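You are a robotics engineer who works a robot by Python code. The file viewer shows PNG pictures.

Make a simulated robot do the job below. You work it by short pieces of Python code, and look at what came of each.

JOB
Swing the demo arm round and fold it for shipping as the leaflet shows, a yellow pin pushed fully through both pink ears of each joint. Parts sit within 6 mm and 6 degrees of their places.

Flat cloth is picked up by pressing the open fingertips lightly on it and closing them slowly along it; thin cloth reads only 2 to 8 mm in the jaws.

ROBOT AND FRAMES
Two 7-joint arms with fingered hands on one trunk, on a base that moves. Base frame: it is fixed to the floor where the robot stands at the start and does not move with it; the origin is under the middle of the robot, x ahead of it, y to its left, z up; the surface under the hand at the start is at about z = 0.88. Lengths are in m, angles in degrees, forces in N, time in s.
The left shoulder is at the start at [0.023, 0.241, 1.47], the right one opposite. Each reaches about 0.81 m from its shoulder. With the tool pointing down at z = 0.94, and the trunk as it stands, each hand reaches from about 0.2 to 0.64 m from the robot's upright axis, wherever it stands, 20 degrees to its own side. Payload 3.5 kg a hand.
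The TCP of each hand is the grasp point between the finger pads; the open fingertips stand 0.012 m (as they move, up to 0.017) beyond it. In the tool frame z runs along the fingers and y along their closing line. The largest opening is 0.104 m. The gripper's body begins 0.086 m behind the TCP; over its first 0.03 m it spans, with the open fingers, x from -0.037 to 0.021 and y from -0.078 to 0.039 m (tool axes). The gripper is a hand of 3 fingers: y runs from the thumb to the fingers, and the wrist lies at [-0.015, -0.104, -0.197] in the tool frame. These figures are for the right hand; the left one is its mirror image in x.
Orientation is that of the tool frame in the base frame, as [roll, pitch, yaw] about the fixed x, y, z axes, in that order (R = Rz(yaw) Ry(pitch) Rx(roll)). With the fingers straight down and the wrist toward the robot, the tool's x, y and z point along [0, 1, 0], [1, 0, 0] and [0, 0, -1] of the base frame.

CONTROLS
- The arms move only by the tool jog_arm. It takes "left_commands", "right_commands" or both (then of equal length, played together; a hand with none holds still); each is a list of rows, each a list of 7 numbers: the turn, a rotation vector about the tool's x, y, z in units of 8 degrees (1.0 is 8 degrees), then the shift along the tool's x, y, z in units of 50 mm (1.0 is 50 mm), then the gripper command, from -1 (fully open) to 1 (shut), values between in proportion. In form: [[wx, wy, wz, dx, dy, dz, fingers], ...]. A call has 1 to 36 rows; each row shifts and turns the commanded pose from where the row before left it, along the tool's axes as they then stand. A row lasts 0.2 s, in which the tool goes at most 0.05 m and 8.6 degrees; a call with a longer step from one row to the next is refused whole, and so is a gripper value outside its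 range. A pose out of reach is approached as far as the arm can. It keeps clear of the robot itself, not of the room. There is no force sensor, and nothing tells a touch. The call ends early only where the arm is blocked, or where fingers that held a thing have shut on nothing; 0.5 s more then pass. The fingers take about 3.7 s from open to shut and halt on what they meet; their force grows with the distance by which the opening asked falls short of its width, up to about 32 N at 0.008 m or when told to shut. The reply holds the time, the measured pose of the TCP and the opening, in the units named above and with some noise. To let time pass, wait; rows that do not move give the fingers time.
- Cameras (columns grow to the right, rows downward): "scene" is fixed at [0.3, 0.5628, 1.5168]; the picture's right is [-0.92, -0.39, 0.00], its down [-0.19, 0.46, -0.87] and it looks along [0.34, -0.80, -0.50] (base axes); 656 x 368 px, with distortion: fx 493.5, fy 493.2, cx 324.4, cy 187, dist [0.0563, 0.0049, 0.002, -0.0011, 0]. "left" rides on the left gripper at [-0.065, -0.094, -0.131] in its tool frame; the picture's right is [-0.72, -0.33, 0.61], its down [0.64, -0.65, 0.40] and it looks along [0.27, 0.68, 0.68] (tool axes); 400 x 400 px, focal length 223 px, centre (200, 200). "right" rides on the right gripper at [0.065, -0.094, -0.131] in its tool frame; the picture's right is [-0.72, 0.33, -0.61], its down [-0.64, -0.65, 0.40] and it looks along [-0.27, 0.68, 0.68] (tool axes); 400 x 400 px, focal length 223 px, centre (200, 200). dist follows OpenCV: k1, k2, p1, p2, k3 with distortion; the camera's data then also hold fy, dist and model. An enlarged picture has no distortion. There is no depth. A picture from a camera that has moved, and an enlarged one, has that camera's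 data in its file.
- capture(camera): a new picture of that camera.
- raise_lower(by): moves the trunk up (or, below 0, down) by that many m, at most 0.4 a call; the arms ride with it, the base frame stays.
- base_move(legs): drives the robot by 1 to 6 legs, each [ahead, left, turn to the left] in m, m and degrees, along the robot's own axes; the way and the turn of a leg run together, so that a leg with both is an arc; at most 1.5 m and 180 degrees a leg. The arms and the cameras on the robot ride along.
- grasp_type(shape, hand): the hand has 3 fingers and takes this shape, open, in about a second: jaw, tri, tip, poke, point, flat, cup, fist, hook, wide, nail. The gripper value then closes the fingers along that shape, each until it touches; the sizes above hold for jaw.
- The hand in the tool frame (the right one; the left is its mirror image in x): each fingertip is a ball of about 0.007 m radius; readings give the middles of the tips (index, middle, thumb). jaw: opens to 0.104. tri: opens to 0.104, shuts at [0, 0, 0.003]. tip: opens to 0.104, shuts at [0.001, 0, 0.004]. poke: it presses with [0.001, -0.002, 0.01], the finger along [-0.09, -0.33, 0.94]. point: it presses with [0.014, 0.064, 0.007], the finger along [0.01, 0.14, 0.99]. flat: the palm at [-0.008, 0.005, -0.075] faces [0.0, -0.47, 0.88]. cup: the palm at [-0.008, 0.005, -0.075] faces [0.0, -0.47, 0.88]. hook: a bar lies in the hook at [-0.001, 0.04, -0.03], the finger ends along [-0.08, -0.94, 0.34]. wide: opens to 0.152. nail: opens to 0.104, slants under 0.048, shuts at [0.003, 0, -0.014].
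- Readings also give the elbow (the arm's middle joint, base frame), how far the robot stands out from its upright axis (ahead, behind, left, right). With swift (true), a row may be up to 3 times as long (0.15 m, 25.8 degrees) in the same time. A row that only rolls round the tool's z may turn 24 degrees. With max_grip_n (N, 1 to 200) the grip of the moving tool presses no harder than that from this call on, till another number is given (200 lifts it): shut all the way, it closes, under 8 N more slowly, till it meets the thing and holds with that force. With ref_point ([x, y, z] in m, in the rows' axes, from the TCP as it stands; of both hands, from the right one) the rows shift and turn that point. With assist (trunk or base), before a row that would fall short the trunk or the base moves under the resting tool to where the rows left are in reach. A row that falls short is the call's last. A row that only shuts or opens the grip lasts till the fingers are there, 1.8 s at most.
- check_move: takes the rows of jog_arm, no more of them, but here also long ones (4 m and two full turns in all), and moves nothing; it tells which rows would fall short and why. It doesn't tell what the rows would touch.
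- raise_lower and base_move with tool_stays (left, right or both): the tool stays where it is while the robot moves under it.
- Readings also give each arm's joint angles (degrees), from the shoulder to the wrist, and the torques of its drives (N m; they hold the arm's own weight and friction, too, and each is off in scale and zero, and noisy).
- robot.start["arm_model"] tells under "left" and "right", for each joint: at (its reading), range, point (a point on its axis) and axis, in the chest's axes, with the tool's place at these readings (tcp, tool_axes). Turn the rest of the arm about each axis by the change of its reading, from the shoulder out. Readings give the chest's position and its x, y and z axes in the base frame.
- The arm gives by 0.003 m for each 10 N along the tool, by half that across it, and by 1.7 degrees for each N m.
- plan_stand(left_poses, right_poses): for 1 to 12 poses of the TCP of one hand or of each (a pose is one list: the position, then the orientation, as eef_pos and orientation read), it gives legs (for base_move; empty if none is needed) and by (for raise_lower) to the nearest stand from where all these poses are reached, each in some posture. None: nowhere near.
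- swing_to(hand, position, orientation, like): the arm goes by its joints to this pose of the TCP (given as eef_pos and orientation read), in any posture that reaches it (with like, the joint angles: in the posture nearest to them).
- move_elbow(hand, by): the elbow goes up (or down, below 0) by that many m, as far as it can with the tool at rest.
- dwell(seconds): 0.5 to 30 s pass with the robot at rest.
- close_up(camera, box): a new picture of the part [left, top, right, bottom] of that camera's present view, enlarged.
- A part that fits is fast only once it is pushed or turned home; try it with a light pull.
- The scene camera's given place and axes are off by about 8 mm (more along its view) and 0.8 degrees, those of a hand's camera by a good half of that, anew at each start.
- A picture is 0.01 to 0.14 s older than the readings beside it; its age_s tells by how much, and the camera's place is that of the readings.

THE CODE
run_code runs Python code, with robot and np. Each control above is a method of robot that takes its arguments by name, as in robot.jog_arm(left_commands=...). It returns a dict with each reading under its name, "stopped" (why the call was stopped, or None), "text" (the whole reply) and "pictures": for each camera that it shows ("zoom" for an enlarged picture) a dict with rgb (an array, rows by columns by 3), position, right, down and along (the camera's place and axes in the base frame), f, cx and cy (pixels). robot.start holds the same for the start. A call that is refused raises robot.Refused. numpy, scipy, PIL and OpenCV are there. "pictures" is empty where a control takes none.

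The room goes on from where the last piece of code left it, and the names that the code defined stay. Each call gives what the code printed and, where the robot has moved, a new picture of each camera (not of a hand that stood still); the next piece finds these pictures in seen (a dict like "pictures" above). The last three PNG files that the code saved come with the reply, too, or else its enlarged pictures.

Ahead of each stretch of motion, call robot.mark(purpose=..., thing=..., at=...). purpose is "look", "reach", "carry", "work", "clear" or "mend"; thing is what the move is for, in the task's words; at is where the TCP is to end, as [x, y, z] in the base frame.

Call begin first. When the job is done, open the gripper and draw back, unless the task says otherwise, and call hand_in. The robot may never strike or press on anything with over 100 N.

Request:
begin()

```text
The code runs in /workdir/runs/start0.
time_s: 0.0
left_eef_pos: [0.3918, 0.121, 1.209]
left_orientation: [-180.0, 0.0, 90.0]
left_gripper_width: 0.104
left_shape: jaw
left_fingertips: [[-0.0059, 0.0585, 0.0031], [0.0114, 0.0599, 0.0036], [0.0002, -0.0591, 0.0018]]
left_joint angles: [21.2, 6.9, -28.7, 131.5, -2.2, -113.9, 28.5]
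left_joint torques: [7.51, -2.08, 1.18, 3.42, -0.22, 0.5, -0.14]
left_elbow: [0.148, 0.2632, 1.1972]
right_eef_pos: [0.3909, -0.218, 1.2543]
right_orientation: [180.0, 0.0, 90.0]
right_gripper_width: 0.1035
right_shape: jaw
right_fingertips: [[0.0061, 0.0576, 0.003], [-0.011, 0.0589, 0.0042], [-0.0002, -0.0595, 0.0025]]
right_joint angles: [27.9, 29.5, -18.3, 137.5, 26.7, -115.0, 37.2]
right_joint torques: [9.13, 2.32, 3.54, 1.38, -0.26, 0.53, 0.0]
right_elbow: [0.1697, -0.381, 1.2452]
trunk travel left (down, up): [-0.564, 0.19]
robot x, y, heading: [0.0004, -0.0001, -0.0]
stands out: [0.468, 0.24, 0.331, 0.451]
chest position: [0.003, -0.0007, 1.4697]
chest axes: [[1.0, 0.0, -0.0097], [0.0, 1.0, 0.0], [0.0097, 0.0, 1.0]]
at 0 s; pictures: scene, right, left
```

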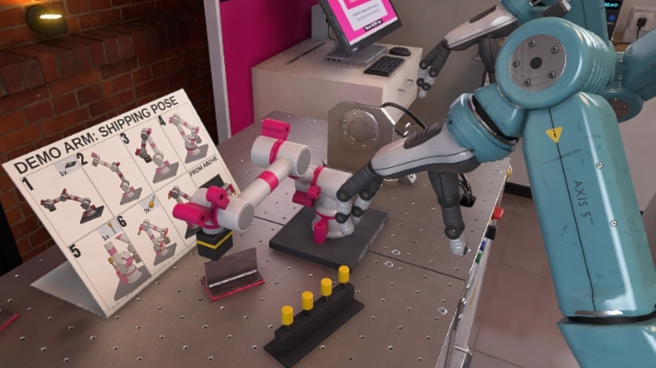

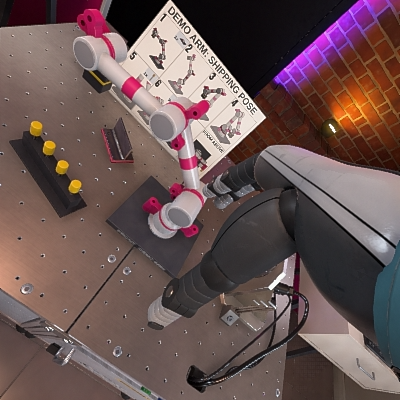

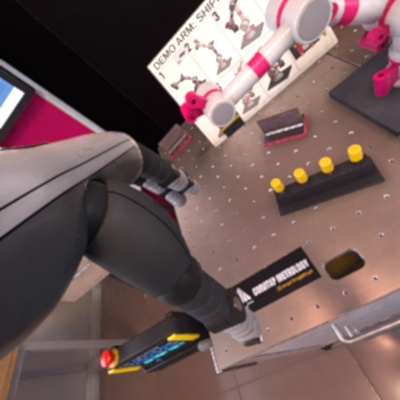

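```python
from PIL import Image
import cv2, os
print(robot.start.keys())
for k,v in robot.start['pictures'].items():
    print(k,{a:b for a,b in v.items() if a!='rgb'})
print(robot.start['arm_model'])
def cu(cam,box,name):
    r=robot.close_up(camera=cam,box=box)
    p=r['pictures']['zoom']
    Image.fromarray(p['rgb']).save(name)
    return p
p=cu('scene',[0,85,240,320],'a.png')
print(p['rgb'].shape,{a:b for a,b in p.items() if a!='rgb'})
p=cu('scene',[160,100,400,280],'b.png')
p=cu('right',[100,0,280,180],'c.png')
```

```text
dict_keys(['stopped', 'text', 'time_s', 'left_eef_pos', 'left_orientation', 'left_gripper_width', 'left_shape', 'left_fingertips', 'left_joint angles', 'left_joint torques', 'left_elbow', 'right_eef_pos', 'right_orientation', 'right_gripper_width', 'right_shape', 'right_fingertips', 'right_joint angles', 'right_joint torques', 'right_elbow', 'trunk travel left (down, up)', 'robot x, y, heading', 'stands out', 'chest position', 'chest axes', 'pictures', 'arm_model'])
scene {'position': array([0.3   , 0.5628, 1.5168]), 'right': array([-0.9197, -0.3926,  0.    ]), 'down': array([-0.1944,  0.4553, -0.8689]), 'along': array([ 0.3411, -0.7991, -0.4951]), 'f': 493.5, 'cx': 324.4, 'cy': 187.0, 'fy': 493.2, 'dist': array([ 0.0563,  0.0049,  0.002 , -0.0011,  0.    ]), 'model': 'radial', 'age_s': 0.041}
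right {'position': array([ 0.2987, -0.1524,  1.3851]), 'right': array([ 0.3246, -0.7187,  0.615 ]), 'down': array([-0.6533, -0.6405, -0.4037]), 'along': array([ 0.684 , -0.2707, -0.6773]), 'f': 222.6, 'cx': 200.0, 'cy': 200.0, 'age_s': 0.025}
left {'position': array([0.2985, 0.0531, 1.3401]), 'right': array([-0.3281, -0.7184, -0.6134]), 'down': array([-0.6534,  0.6416, -0.4019]), 'along': array([ 0.6823,  0.2689, -0.6799]), 'f': 222.6, 'cx': 200.0, 'cy': 200.0, 'age_s': 0.051}
{'left': {'at': [21.16, 6.89, -28.72, 131.52, -2.19, -113.88, 28.52], 'range': [[-66.0, 170.0], [-23.0, 147.0], [-147.0, 147.0], [2.0, 144.0], [-164.0, 164.0], [-115.0, 115.0], [-172.0, 172.0]], 'point': [[0.02, 0.1735, 0.0], [0.02, 0.2405, 0.0], [0.0524, 0.2514, -0.0838], [0.1522, 0.263, -0.2717], [0.2106, 0.2176, -0.2144], [0.2845, 0.1349, -0.061], [0.3181, 0.1349, -0.1046]], 'axis': [[0.0, -1.0, 0.0], [0.9326, 0.0, 0.3609], [-0.3583, -0.1199, 0.9259], [-0.4101, -0.8707, -0.2715], [-0.3904, 0.4366, -0.8105], [-0.3784, -0.8787, -0.2911], [-0.6093, -0.0003, 0.7929]], 'slides': [False, False, False, False, False, False, False], 'tcp': [0.3908, 0.1199, -0.2572], 'tool_axes': [[-0.0002, 1.0, 0.0002], [1.0, 0.0002, 0.0095], [0.0095, 0.0002, -1.0]]}, 'right': {'at': [27.87, 29.46, -18.32, 137.51, 26.7, -114.97, 37.16], 'range': [[-66.0, 170.0], [-23.0, 147.0], [-147.0, 147.0], [2.0, 144.0], [-164.0, 164.0], [-115.0, 115.0], [-172.0, 172.0]], 'point': [[0.02, -0.1735, 0.0], [0.02, -0.2405, 0.0], [0.0568, -0.285, -0.0696], [0.1689, -0.381, -0.2233], [0.2243, -0.3359, -0.1627], [0.284, -0.2323, -0.016], [0.3175, -0.2323, -0.0596]], 'axis': [[0.0, -1.0, 0.0], [-0.884, 0.0, -0.4674], [0.407, -0.4918, -0.7697], [0.0597, -0.8266, 0.5597], [0.3155, 0.5475, 0.775], [0.4789, -0.797, 0.3681], [0.6095, 0.0, -0.7928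]], 'slides': [False, False, False, False, False, False, False], 'tcp': [0.3903, -0.2172, -0.2122], 'tool_axes': [[0.0, 1.0, 0.0], [1.0, 0.0, 0.0096], [0.0096, 0.0, -1.0]]}}
(373, 656, 3) {'position': array([0.3   , 0.5628, 1.5168]), 'right': array([-0.9197, -0.3926,  0.    ]), 'down': array([-0.1944,  0.4553, -0.8689]), 'along': array([ 0.3411, -0.7991, -0.4951]), 'f': 787.3, 'cx': 524.0, 'cy': 162.3, 'age_s': 0.041}
at 0 s; pictures: a.png, b.png, c.png
```

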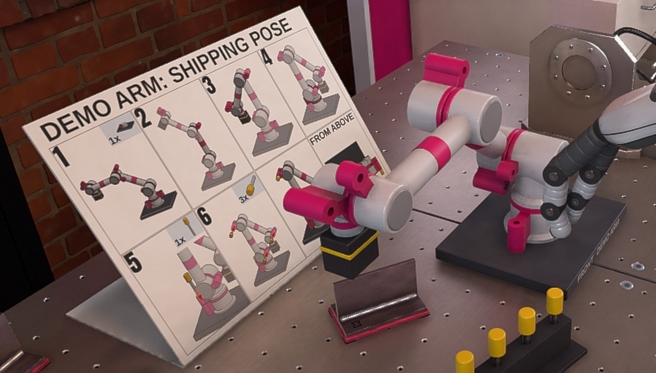

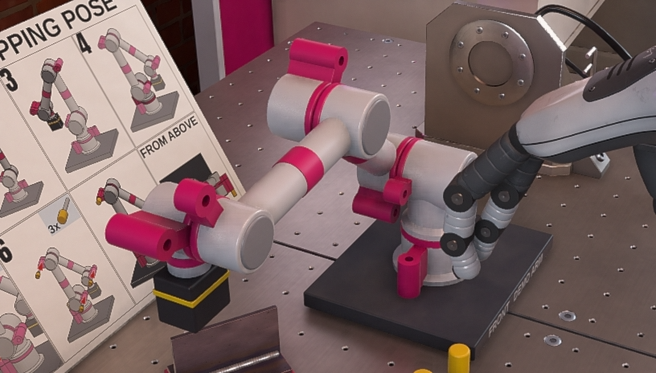

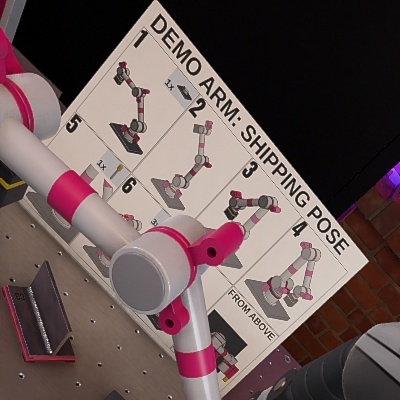

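```python
p=cu('scene',[10,145,130,235],'a.png')
p=cu('scene',[110,105,230,195],'b.png')
p=cu('scene',[60,195,200,310],'c.png')
```

```text
at 0 s; pictures: a.png, b.png, c.png
```

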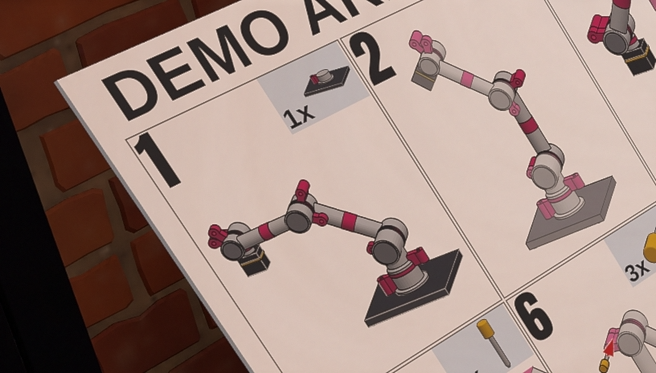

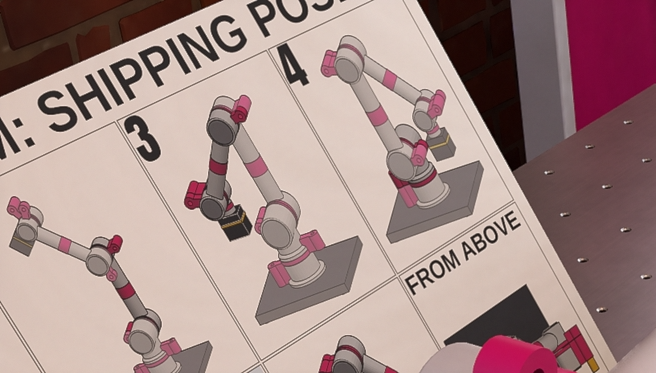

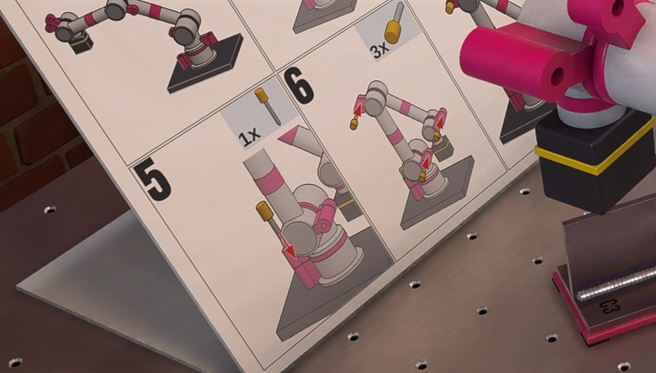

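```python
def mosaic(cam,S=6,region=None):
    W,H=(656,368) if cam=='scene' else (400,400)
    x0,y0,x1,y1=region if region else (0,0,W,H)
    bw,bh=W/S,H/S
    tiles=[]
    nx=int(np.ceil((x1-x0)/(bw*0.85))); ny=int(np.ceil((y1-y0)/(bh*0.85)))
    for x in np.linspace(x0,max(x0,x1-bw),nx):
        for y in np.linspace(y0,max(y0,y1-bh),ny):
            r=robot.close_up(camera=cam,box=[float(x),float(y),float(x+bw),float(y+bh)])
            tiles.append(r['pictures']['zoom'])
    f0={'scene':493.5}.get(cam,222.6); c0={'scene':(324.4,187)}.get(cam,(200,200))
    F=f0*S; CX=c0[0]*S; CY=c0[1]*S
    out=np.zeros((H*S,W*S,3),np.uint8)
    for t in tiles:
        s=F/t['f']
        M=np.array([[s,0,CX-s*t['cx']],[0,s,CY-s*t['cy']]])
        w=cv2.warpAffine(t['rgb'],M,(W*S,H*S),flags=cv2.INTER_LINEAR)
        m=cv2.warpAffine(np.full(t['rgb'].shape[:2],255,np.uint8),M,(W*S,H*S),flags=cv2.INTER_LINEAR)
        out[m==255]=w[m==255]
    t=tiles[0]
    return dict(rgb=out,position=t['position'],right=t['right'],down=t['down'],along=t['along'],f=F,cx=CX,cy=CY),tiles
import time
t0=time.time()
S0,tiles=mosaic('scene',6,(0,60,500,368))
print(time.time()-t0,len(tiles),[(t['f'],t['cx'],t['cy'],t['rgb'].shape) for t in tiles[:3]])
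Image.fromarray(S0['rgb']).resize((1968,1104)).save('a.png')
```

```text
26.36999535560608 36 [(3016.2, 1941.3, 767.1, (373, 656, 3)), (3032.2, 1951.6, 472.8, (373, 656, 3)), (3036.2, 1954.0, 173.3, (373, 656, 3))]
at 0 s; pictures: a.png
```

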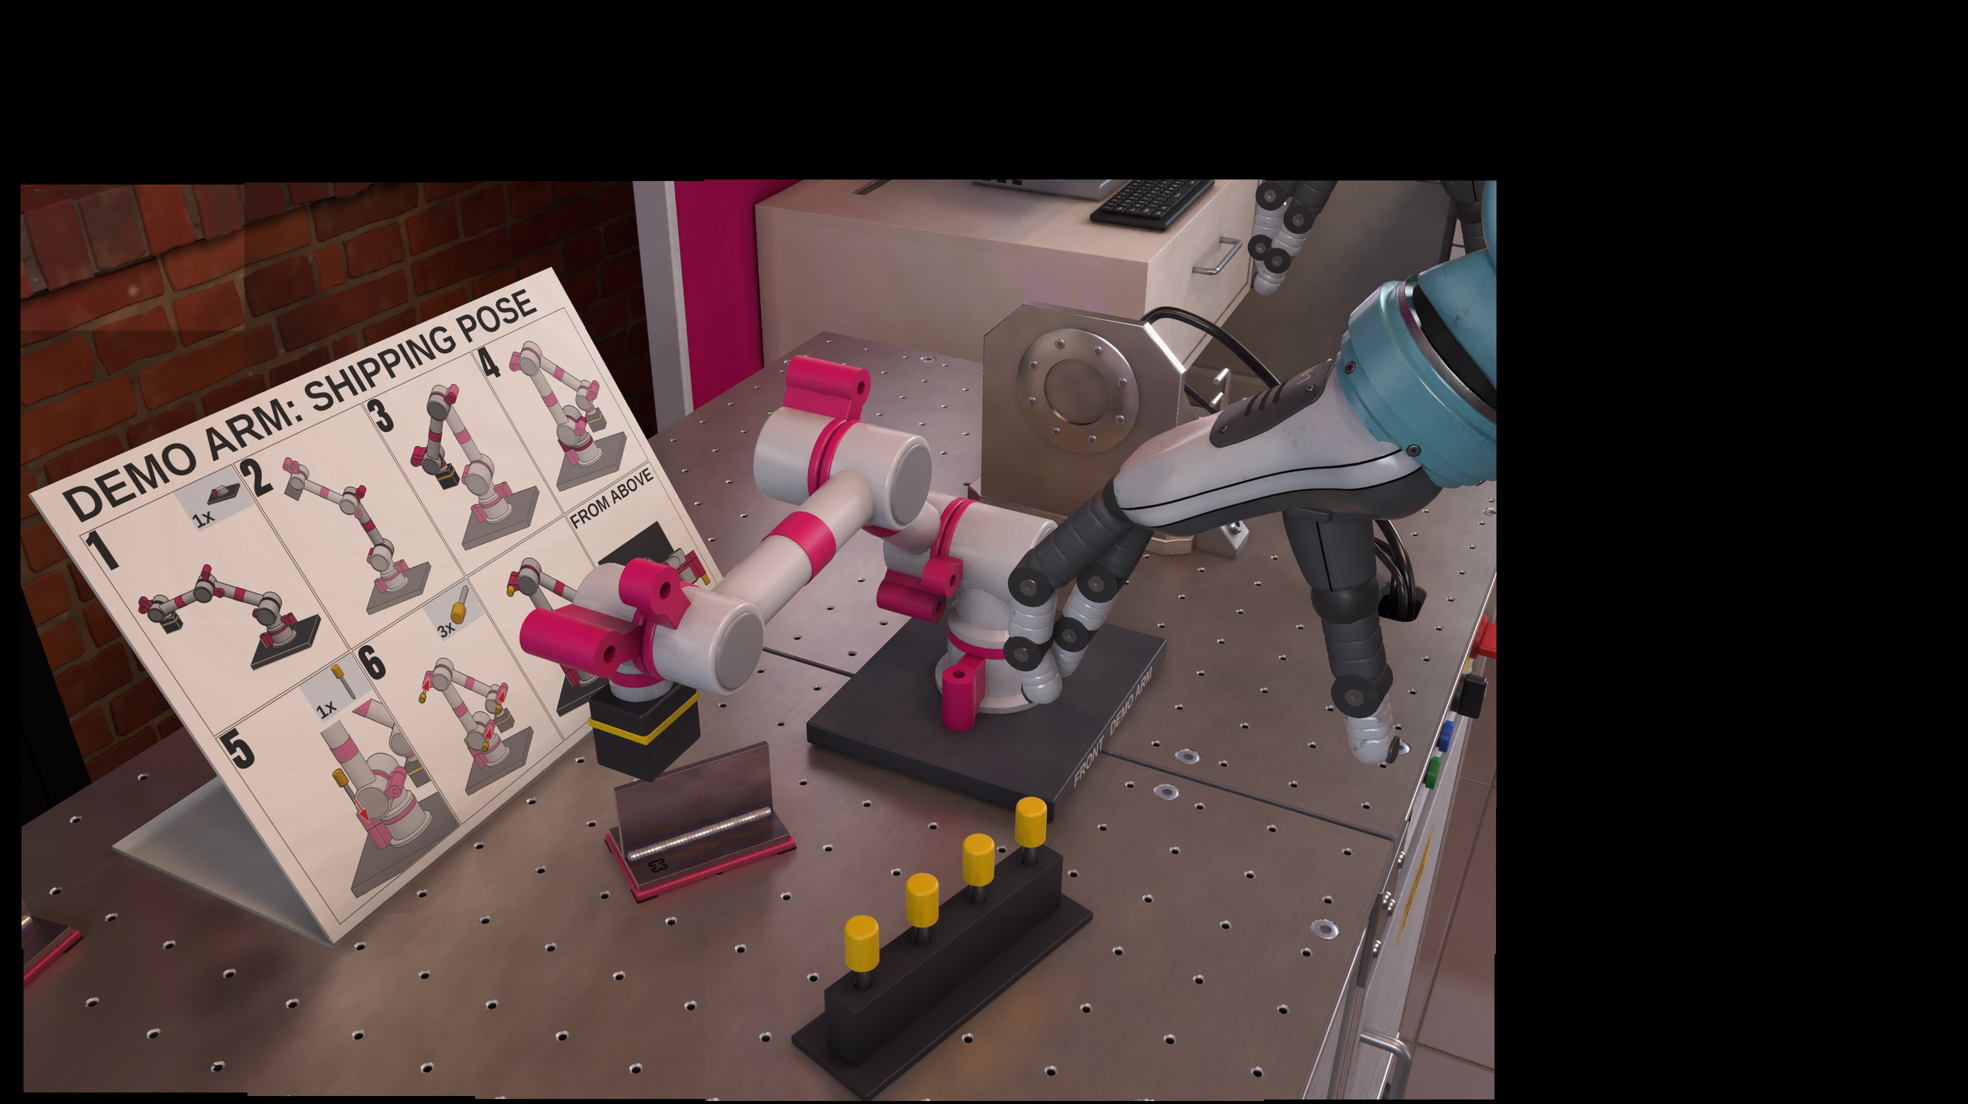

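```python
t0=time.time()
R0,_=mosaic('right',5,(0,0,280,320))
L0,_=mosaic('left',5,(140,0,400,240))
print(time.time()-t0)
Image.fromarray(R0['rgb'][:1600,:1400]).save('a.png')
Image.fromarray(L0['rgb'][:1200,700:]).save('b.png')
src=np.float32([[30,493],[552,267],[750,640],[335,940]])*2
# lower right corner from edges
def inter(a,b,c,d):
    l1=np.cross([*a,1],[*b,1]);l2=np.cross([*c,1],[*d,1]);p=np.cross(l1,l2);return p[:2]/p[2]
src[2]=inter((552,267),(720,578),(335,940),(590,738))*2
Hh=cv2.getPerspectiveTransform(src,np.float32([[0,0],[1900,0],[1900,1350],[0,1350]]))
Image.fromarray(cv2.warpPerspective(S0['rgb'],Hh,(1900,1350),flags=cv2.INTER_CUBIC)).save('c.png')
```

```text
15.435327529907227
at 0 s; pictures: a.png, b.png, c.png
```

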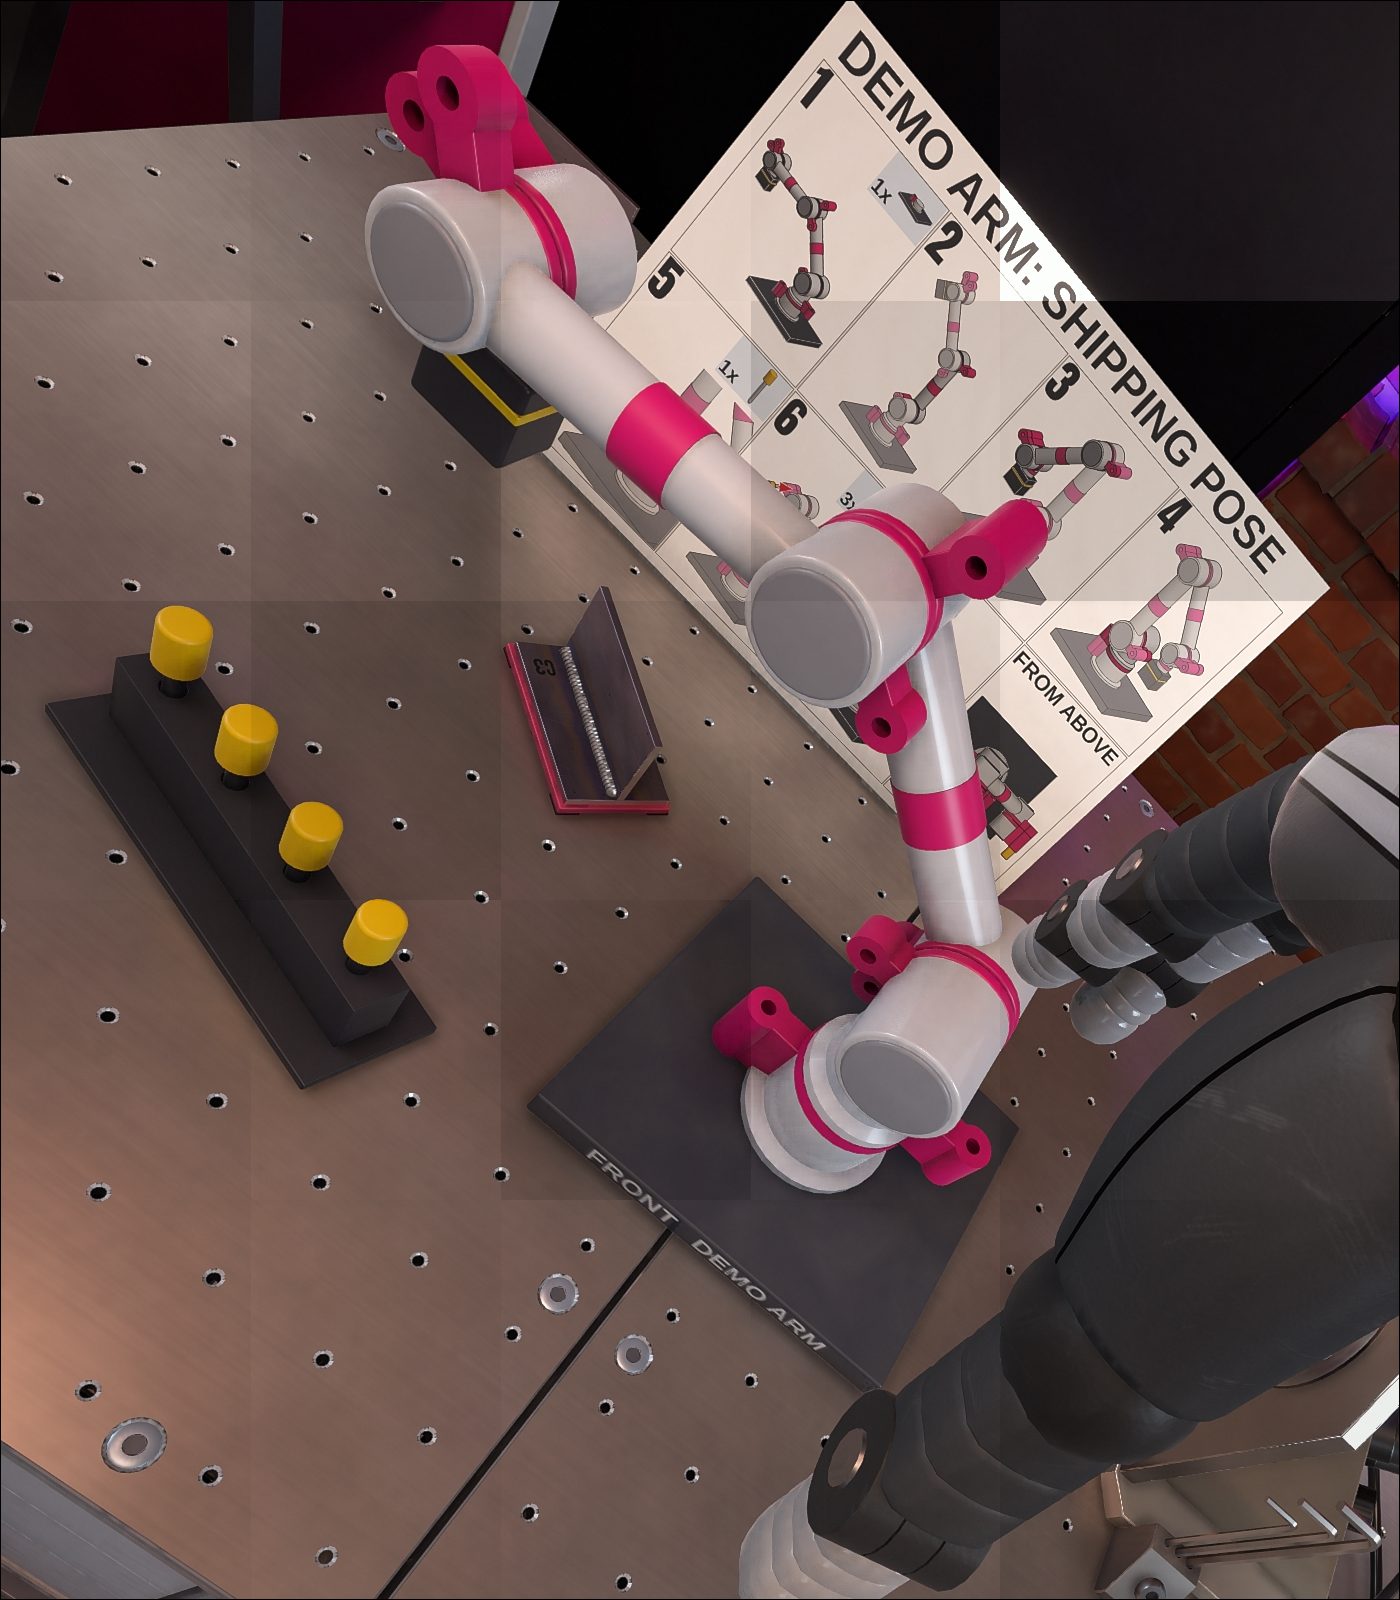

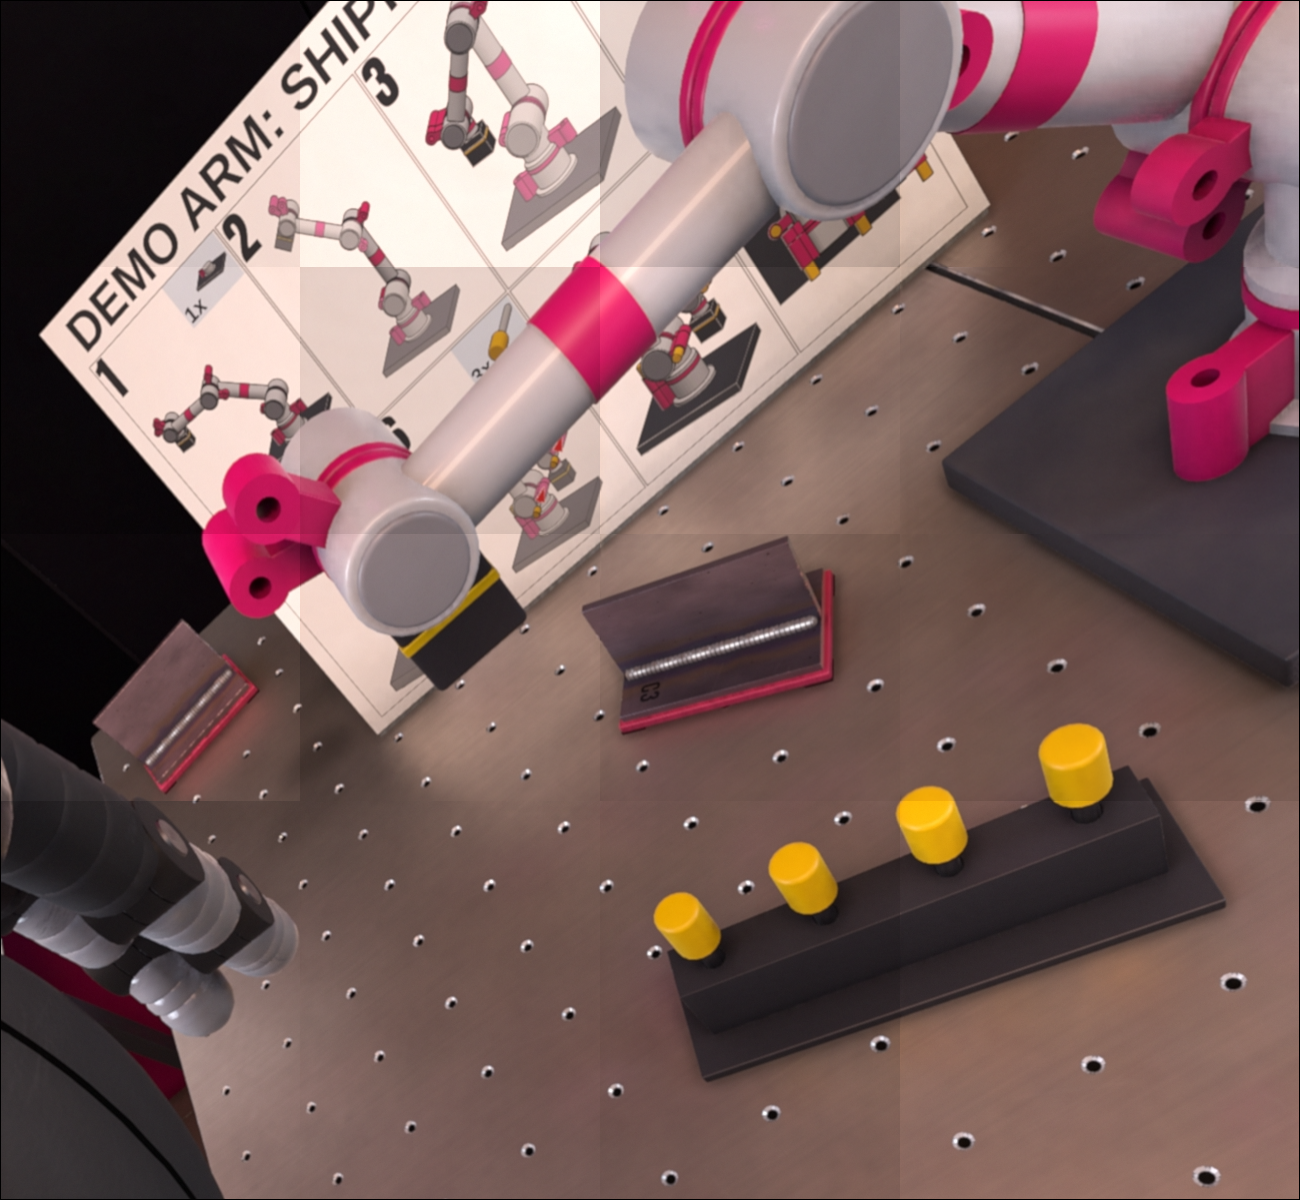

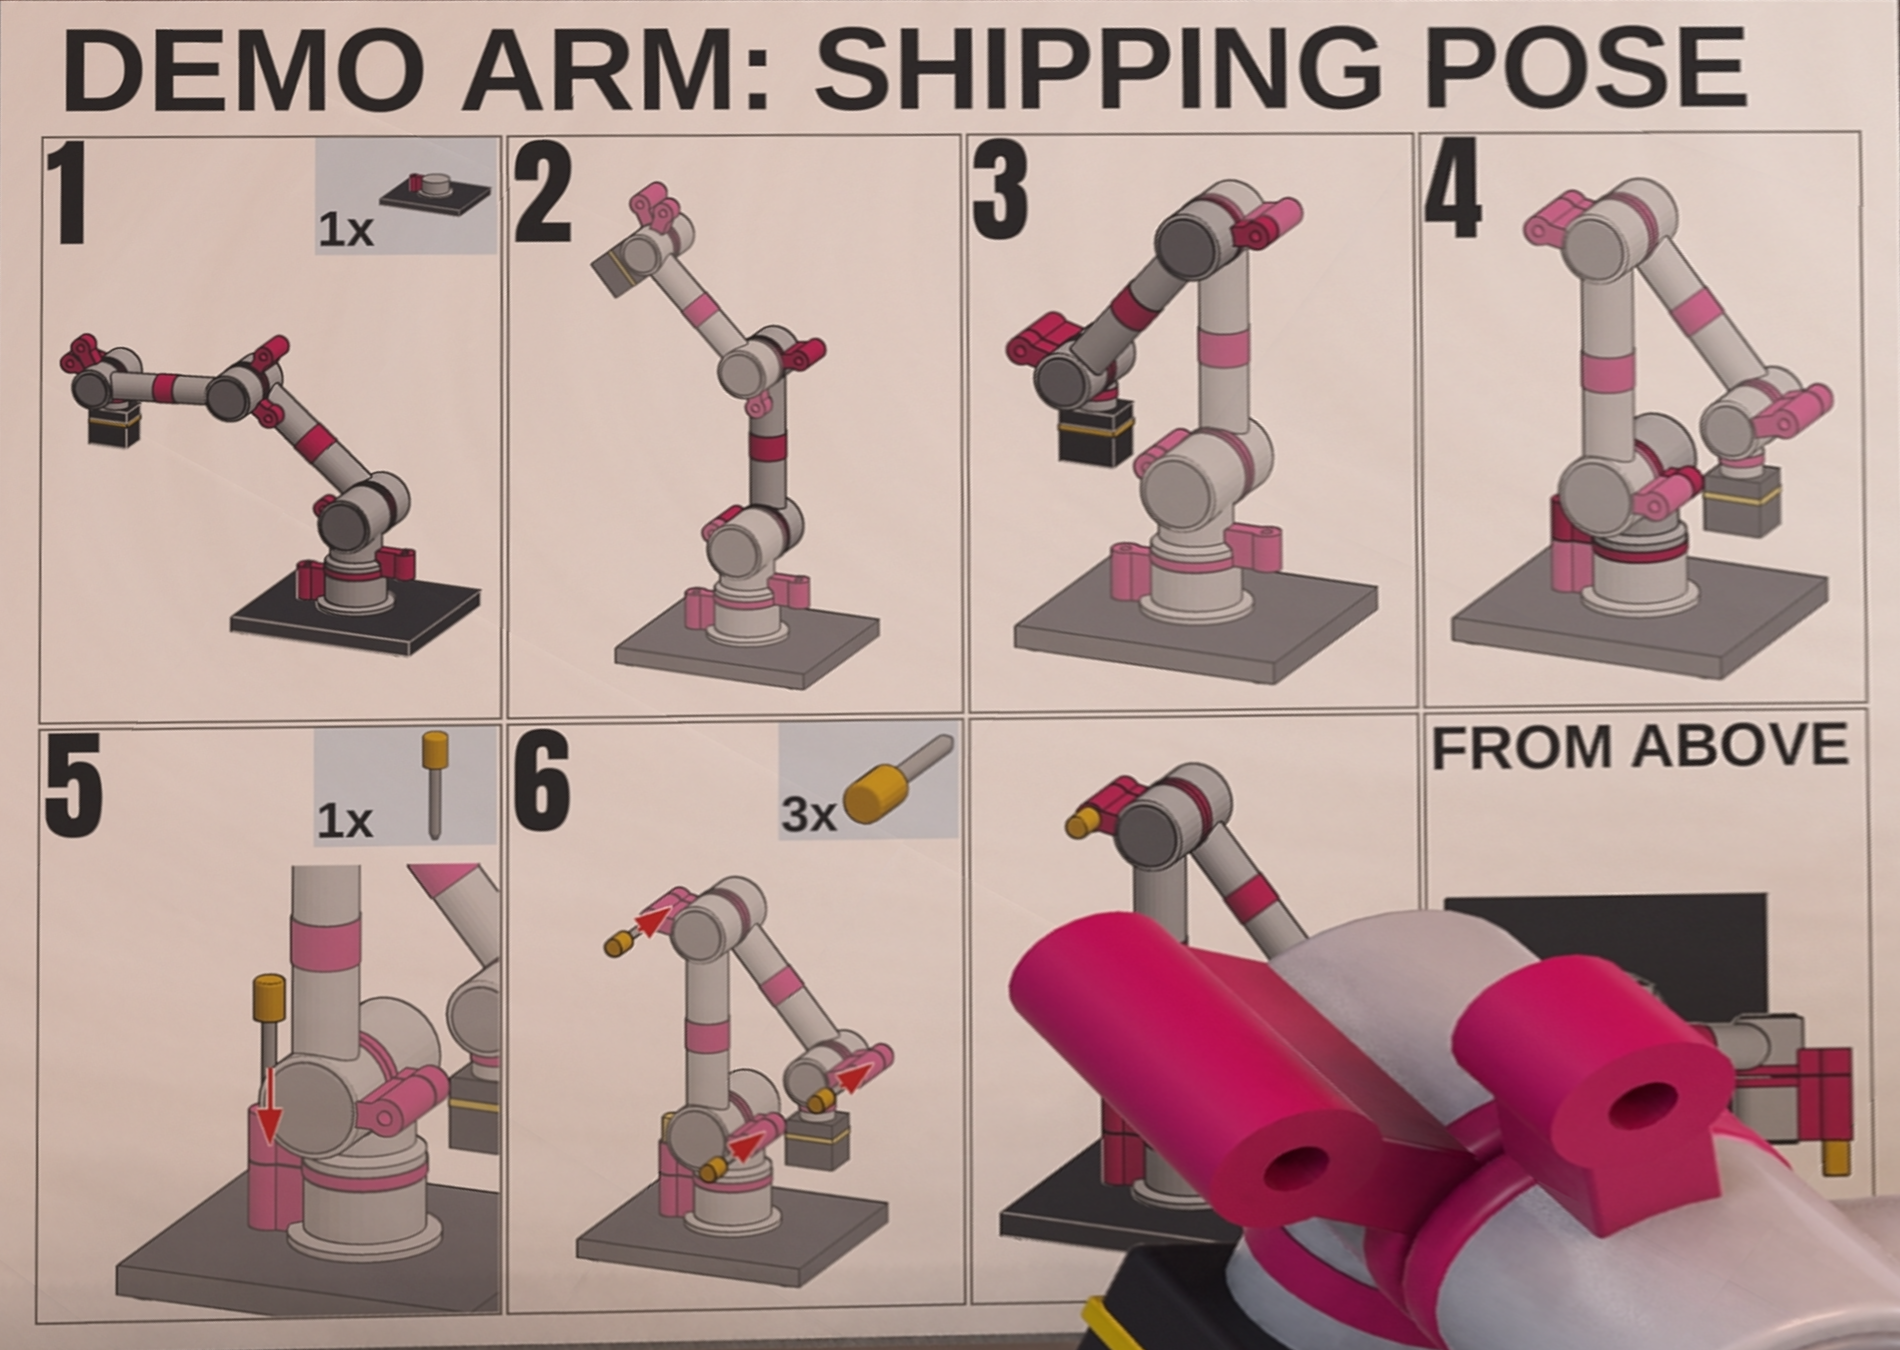

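```python
from scipy.spatial.transform import Rotation as Rot
from scipy.optimize import least_squares
import pickle
np.set_printoptions(precision=4,suppress=True,linewidth=160)
def camR(c):
    M=np.array([c['right'],c['down'],c['along']]).T
    u,s,vt=np.linalg.svd(M); return u@vt
def ray(c,uv):
    d=camR(c)@np.array([(uv[0]-c['cx'])/c['f'],(uv[1]-c['cy'])/c['f'],1.]); return d/np.linalg.norm(d)
def proj(c,P):
    q=(np.asarray(P,float)-c['position'])@camR(c)
    return np.stack([c['cx']+c['f']*q[...,0]/q[...,2],c['cy']+c['f']*q[...,1]/q[...,2]],-1)
def onz(c,uv,z):
    d=ray(c,uv); return c['position']+d*(z-c['position'][2])/d[2]
def tri(obs):
    A=np.zeros((3,3));b=np.zeros(3)
    for c,uv in obs:
        d=ray(c,uv);M=np.eye(3)-np.outer(d,d);A+=M;b+=M@c['position']
    P=np.linalg.solve(A,b)
    e=[np.linalg.norm(np.cross(P-c['position'],ray(c,uv)))*1000 for c,uv in obs]
    return P,np.round(e,1)
s_=lambda x,y:(S0,(2*x,2*y)); r_=lambda x,y:(R0,(x,y)); l_=lambda x,y:(L0,(x+700,y))
pts={'pin1':[s_(862,924),r_(183,625),l_(678,912)],'pin2':[s_(922,882),r_(249,723),l_(796,862)],'pin3':[s_(979,843),r_(315,821),l_(927,808)],'pin4':[s_(1031,805),r_(382,918),l_(1073,747)],
'wr_short':[s_(665,589),r_(448,92),l_(268,508)],'wr_long':[s_(608,653),r_(413,114),l_(260,586)],
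'el_long':[s_(861,388),r_(977,567)],'el_short':[r_(881,725),l_(963,56)],
'sh_short':[s_(952,580),r_(868,956),l_(1205,183)],'sh_long':[s_(938,607),r_(871,988),l_(1213,226)],
'base_fix':[s_(959,674),r_(768,1006),l_(1206,377)],
'wr_cap':[s_(739,648),r_(422,273),l_(413,571)],'el_cap':[s_(911,483),r_(808,635),l_(870,102)],
'plateBL':[s_(808,722),r_(757,878),l_(944,463)],'plateFL':[r_(538,1094),l_(1290,658)],
}
for k,v in pts.items(): print(k,*tri(v))
pickle.dump((S0,R0,L0),open('m0.pkl','wb'))
# top-down of table
def topdown(c,z,x0=0.25,x1=0.95,y0=-0.6,y1=0.6,res=0.001):
    xs=np.arange(x1,x0,-res);ys=np.arange(y1,y0,-res)
    X,Y=np.meshgrid(xs,ys,indexing='ij');uv=proj(c,np.stack([X,Y,np.full_like(X,z)],-1)).astype(np.float32)
    return cv2.remap(c['rgb'],uv[...,0],uv[...,1],cv2.INTER_LINEAR)
Image.fromarray(np.vstack([topdown(S0,.88),topdown(R0,.88)])).save('a.png')
```

```text
pin1 [0.5811 0.0456 0.9603] [3.6 4.  6.7]
pin2 [0.565  0.0029 0.9604] [4.3 4.6 7.8]
pin3 [ 0.5483 -0.0395  0.9607] [4.8 4.9 8.8]
pin4 [ 0.5321 -0.0819  0.9615] [5.7 5.1 9.8]
wr_short [0.6731 0.0595 1.1546] [2.  3.3 4.1]
wr_long [0.695  0.0809 1.1251] [1.9 3.3 4.1]
el_long [ 0.6776 -0.1555  1.171 ] [2.4 2.4]
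el_short [ 0.627  -0.1673  1.1211] [2.8 2.8]
sh_short [ 0.6515 -0.2424  0.9995] [ 7.5  5.8 11. ]
sh_long [ 0.6707 -0.261   0.9618] [ 8.   5.8 11.2]
base_fix [ 0.6401 -0.2274  0.9339] [ 7.6  5.6 11.3]
wr_cap [0.6487 0.0373 1.1132] [2.4 3.3 4.3]
el_cap [ 0.63   -0.1329  1.13  ] [5.8 5.4 8.9]
plateBL [ 0.7408 -0.186   0.8896] [ 7.5  5.4 10.2]
plateFL [ 0.5314 -0.1654  0.9176] [5.5 5.5]
at 0 s; pictures: a.png
```

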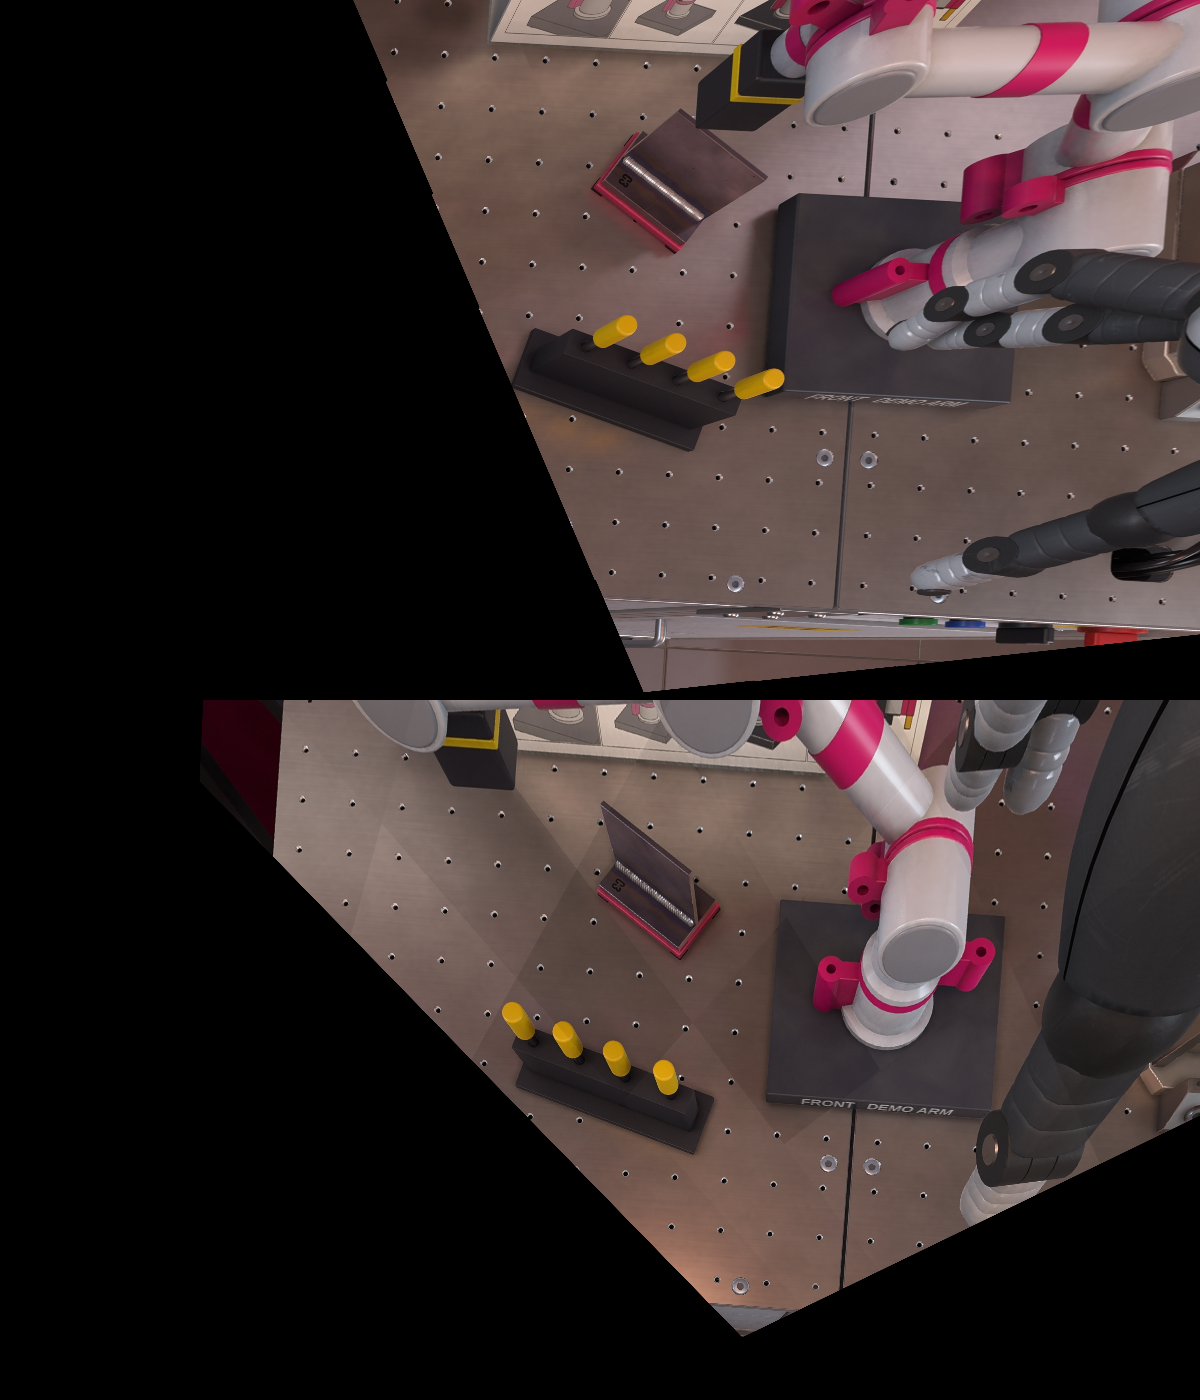

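```python
from scipy import ndimage as ndi
def holes(c,z=0.88,res=0.0005,x0=0.33,x1=1.05,y0=-0.9,y1=0.5):
    td=topdown(c,z,x0,x1,y0,y1,res)
    g=td.astype(float).mean(2)
    bg=cv2.medianBlur(g.astype(np.uint8),51).astype(float)
    m=(g<0.55*bg)&(bg>35)
    lab,n=ndi.label(m)
    out=[]
    for i,sl in enumerate(ndi.find_objects(lab)):
        mm=lab[sl]==i+1;a=mm.sum();h,w=mm.shape
        if 25<a<200 and max(h,w)<19 and min(h,w)>5 and a>0.5*h*w:
            cy,cx=ndi.center_of_mass(mm);cy+=sl[0].start;cx+=sl[1].start
            yy,xx=int(cy),int(cx)
            if yy<25 or xx<25 or yy>g.shape[0]-26 or xx>g.shape[1]-26: continue
            pa=g[yy-24:yy+25,xx-24:xx+25];Y,X=np.mgrid[-24:25,-24:25];rr=np.hypot(X,Y)
            ring=pa[(rr>15)&(rr<24)]
            if ring.std()<0.09*ring.mean():
                out.append([x1-cy*res,y1-cx*res,z])
    out=np.array(out)
    return out,(proj(c,out) if len(out) else out),td
HS=[holes(c) for c in (S0,R0,L0)]
im=HS[1][2].copy()
for (P,uv,td),col in zip(HS,[(255,0,0),(0,255,0),(0,100,255)]):
    print(len(P))
    for p in P: cv2.circle(im,(int((0.5-p[1])/.0005),int((1.05-p[0])/.0005)),8,col,2)
Image.fromarray(im).resize((1960,1008)).save('a.png')
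Image.fromarray(np.hstack([cv2.resize(S0['rgb'][1700:2000,2150:2450],None,fx=2,fy=2),cv2.resize(R0['rgb'][1050:1350,50:350],None,fx=2,fy=2),cv2.resize(L0['rgb'][900:1200,1650:1950],None,fx=2,fy=2)])).save('b.png')
```

```text
84
70
42
at 0 s; pictures: a.png, b.png
```

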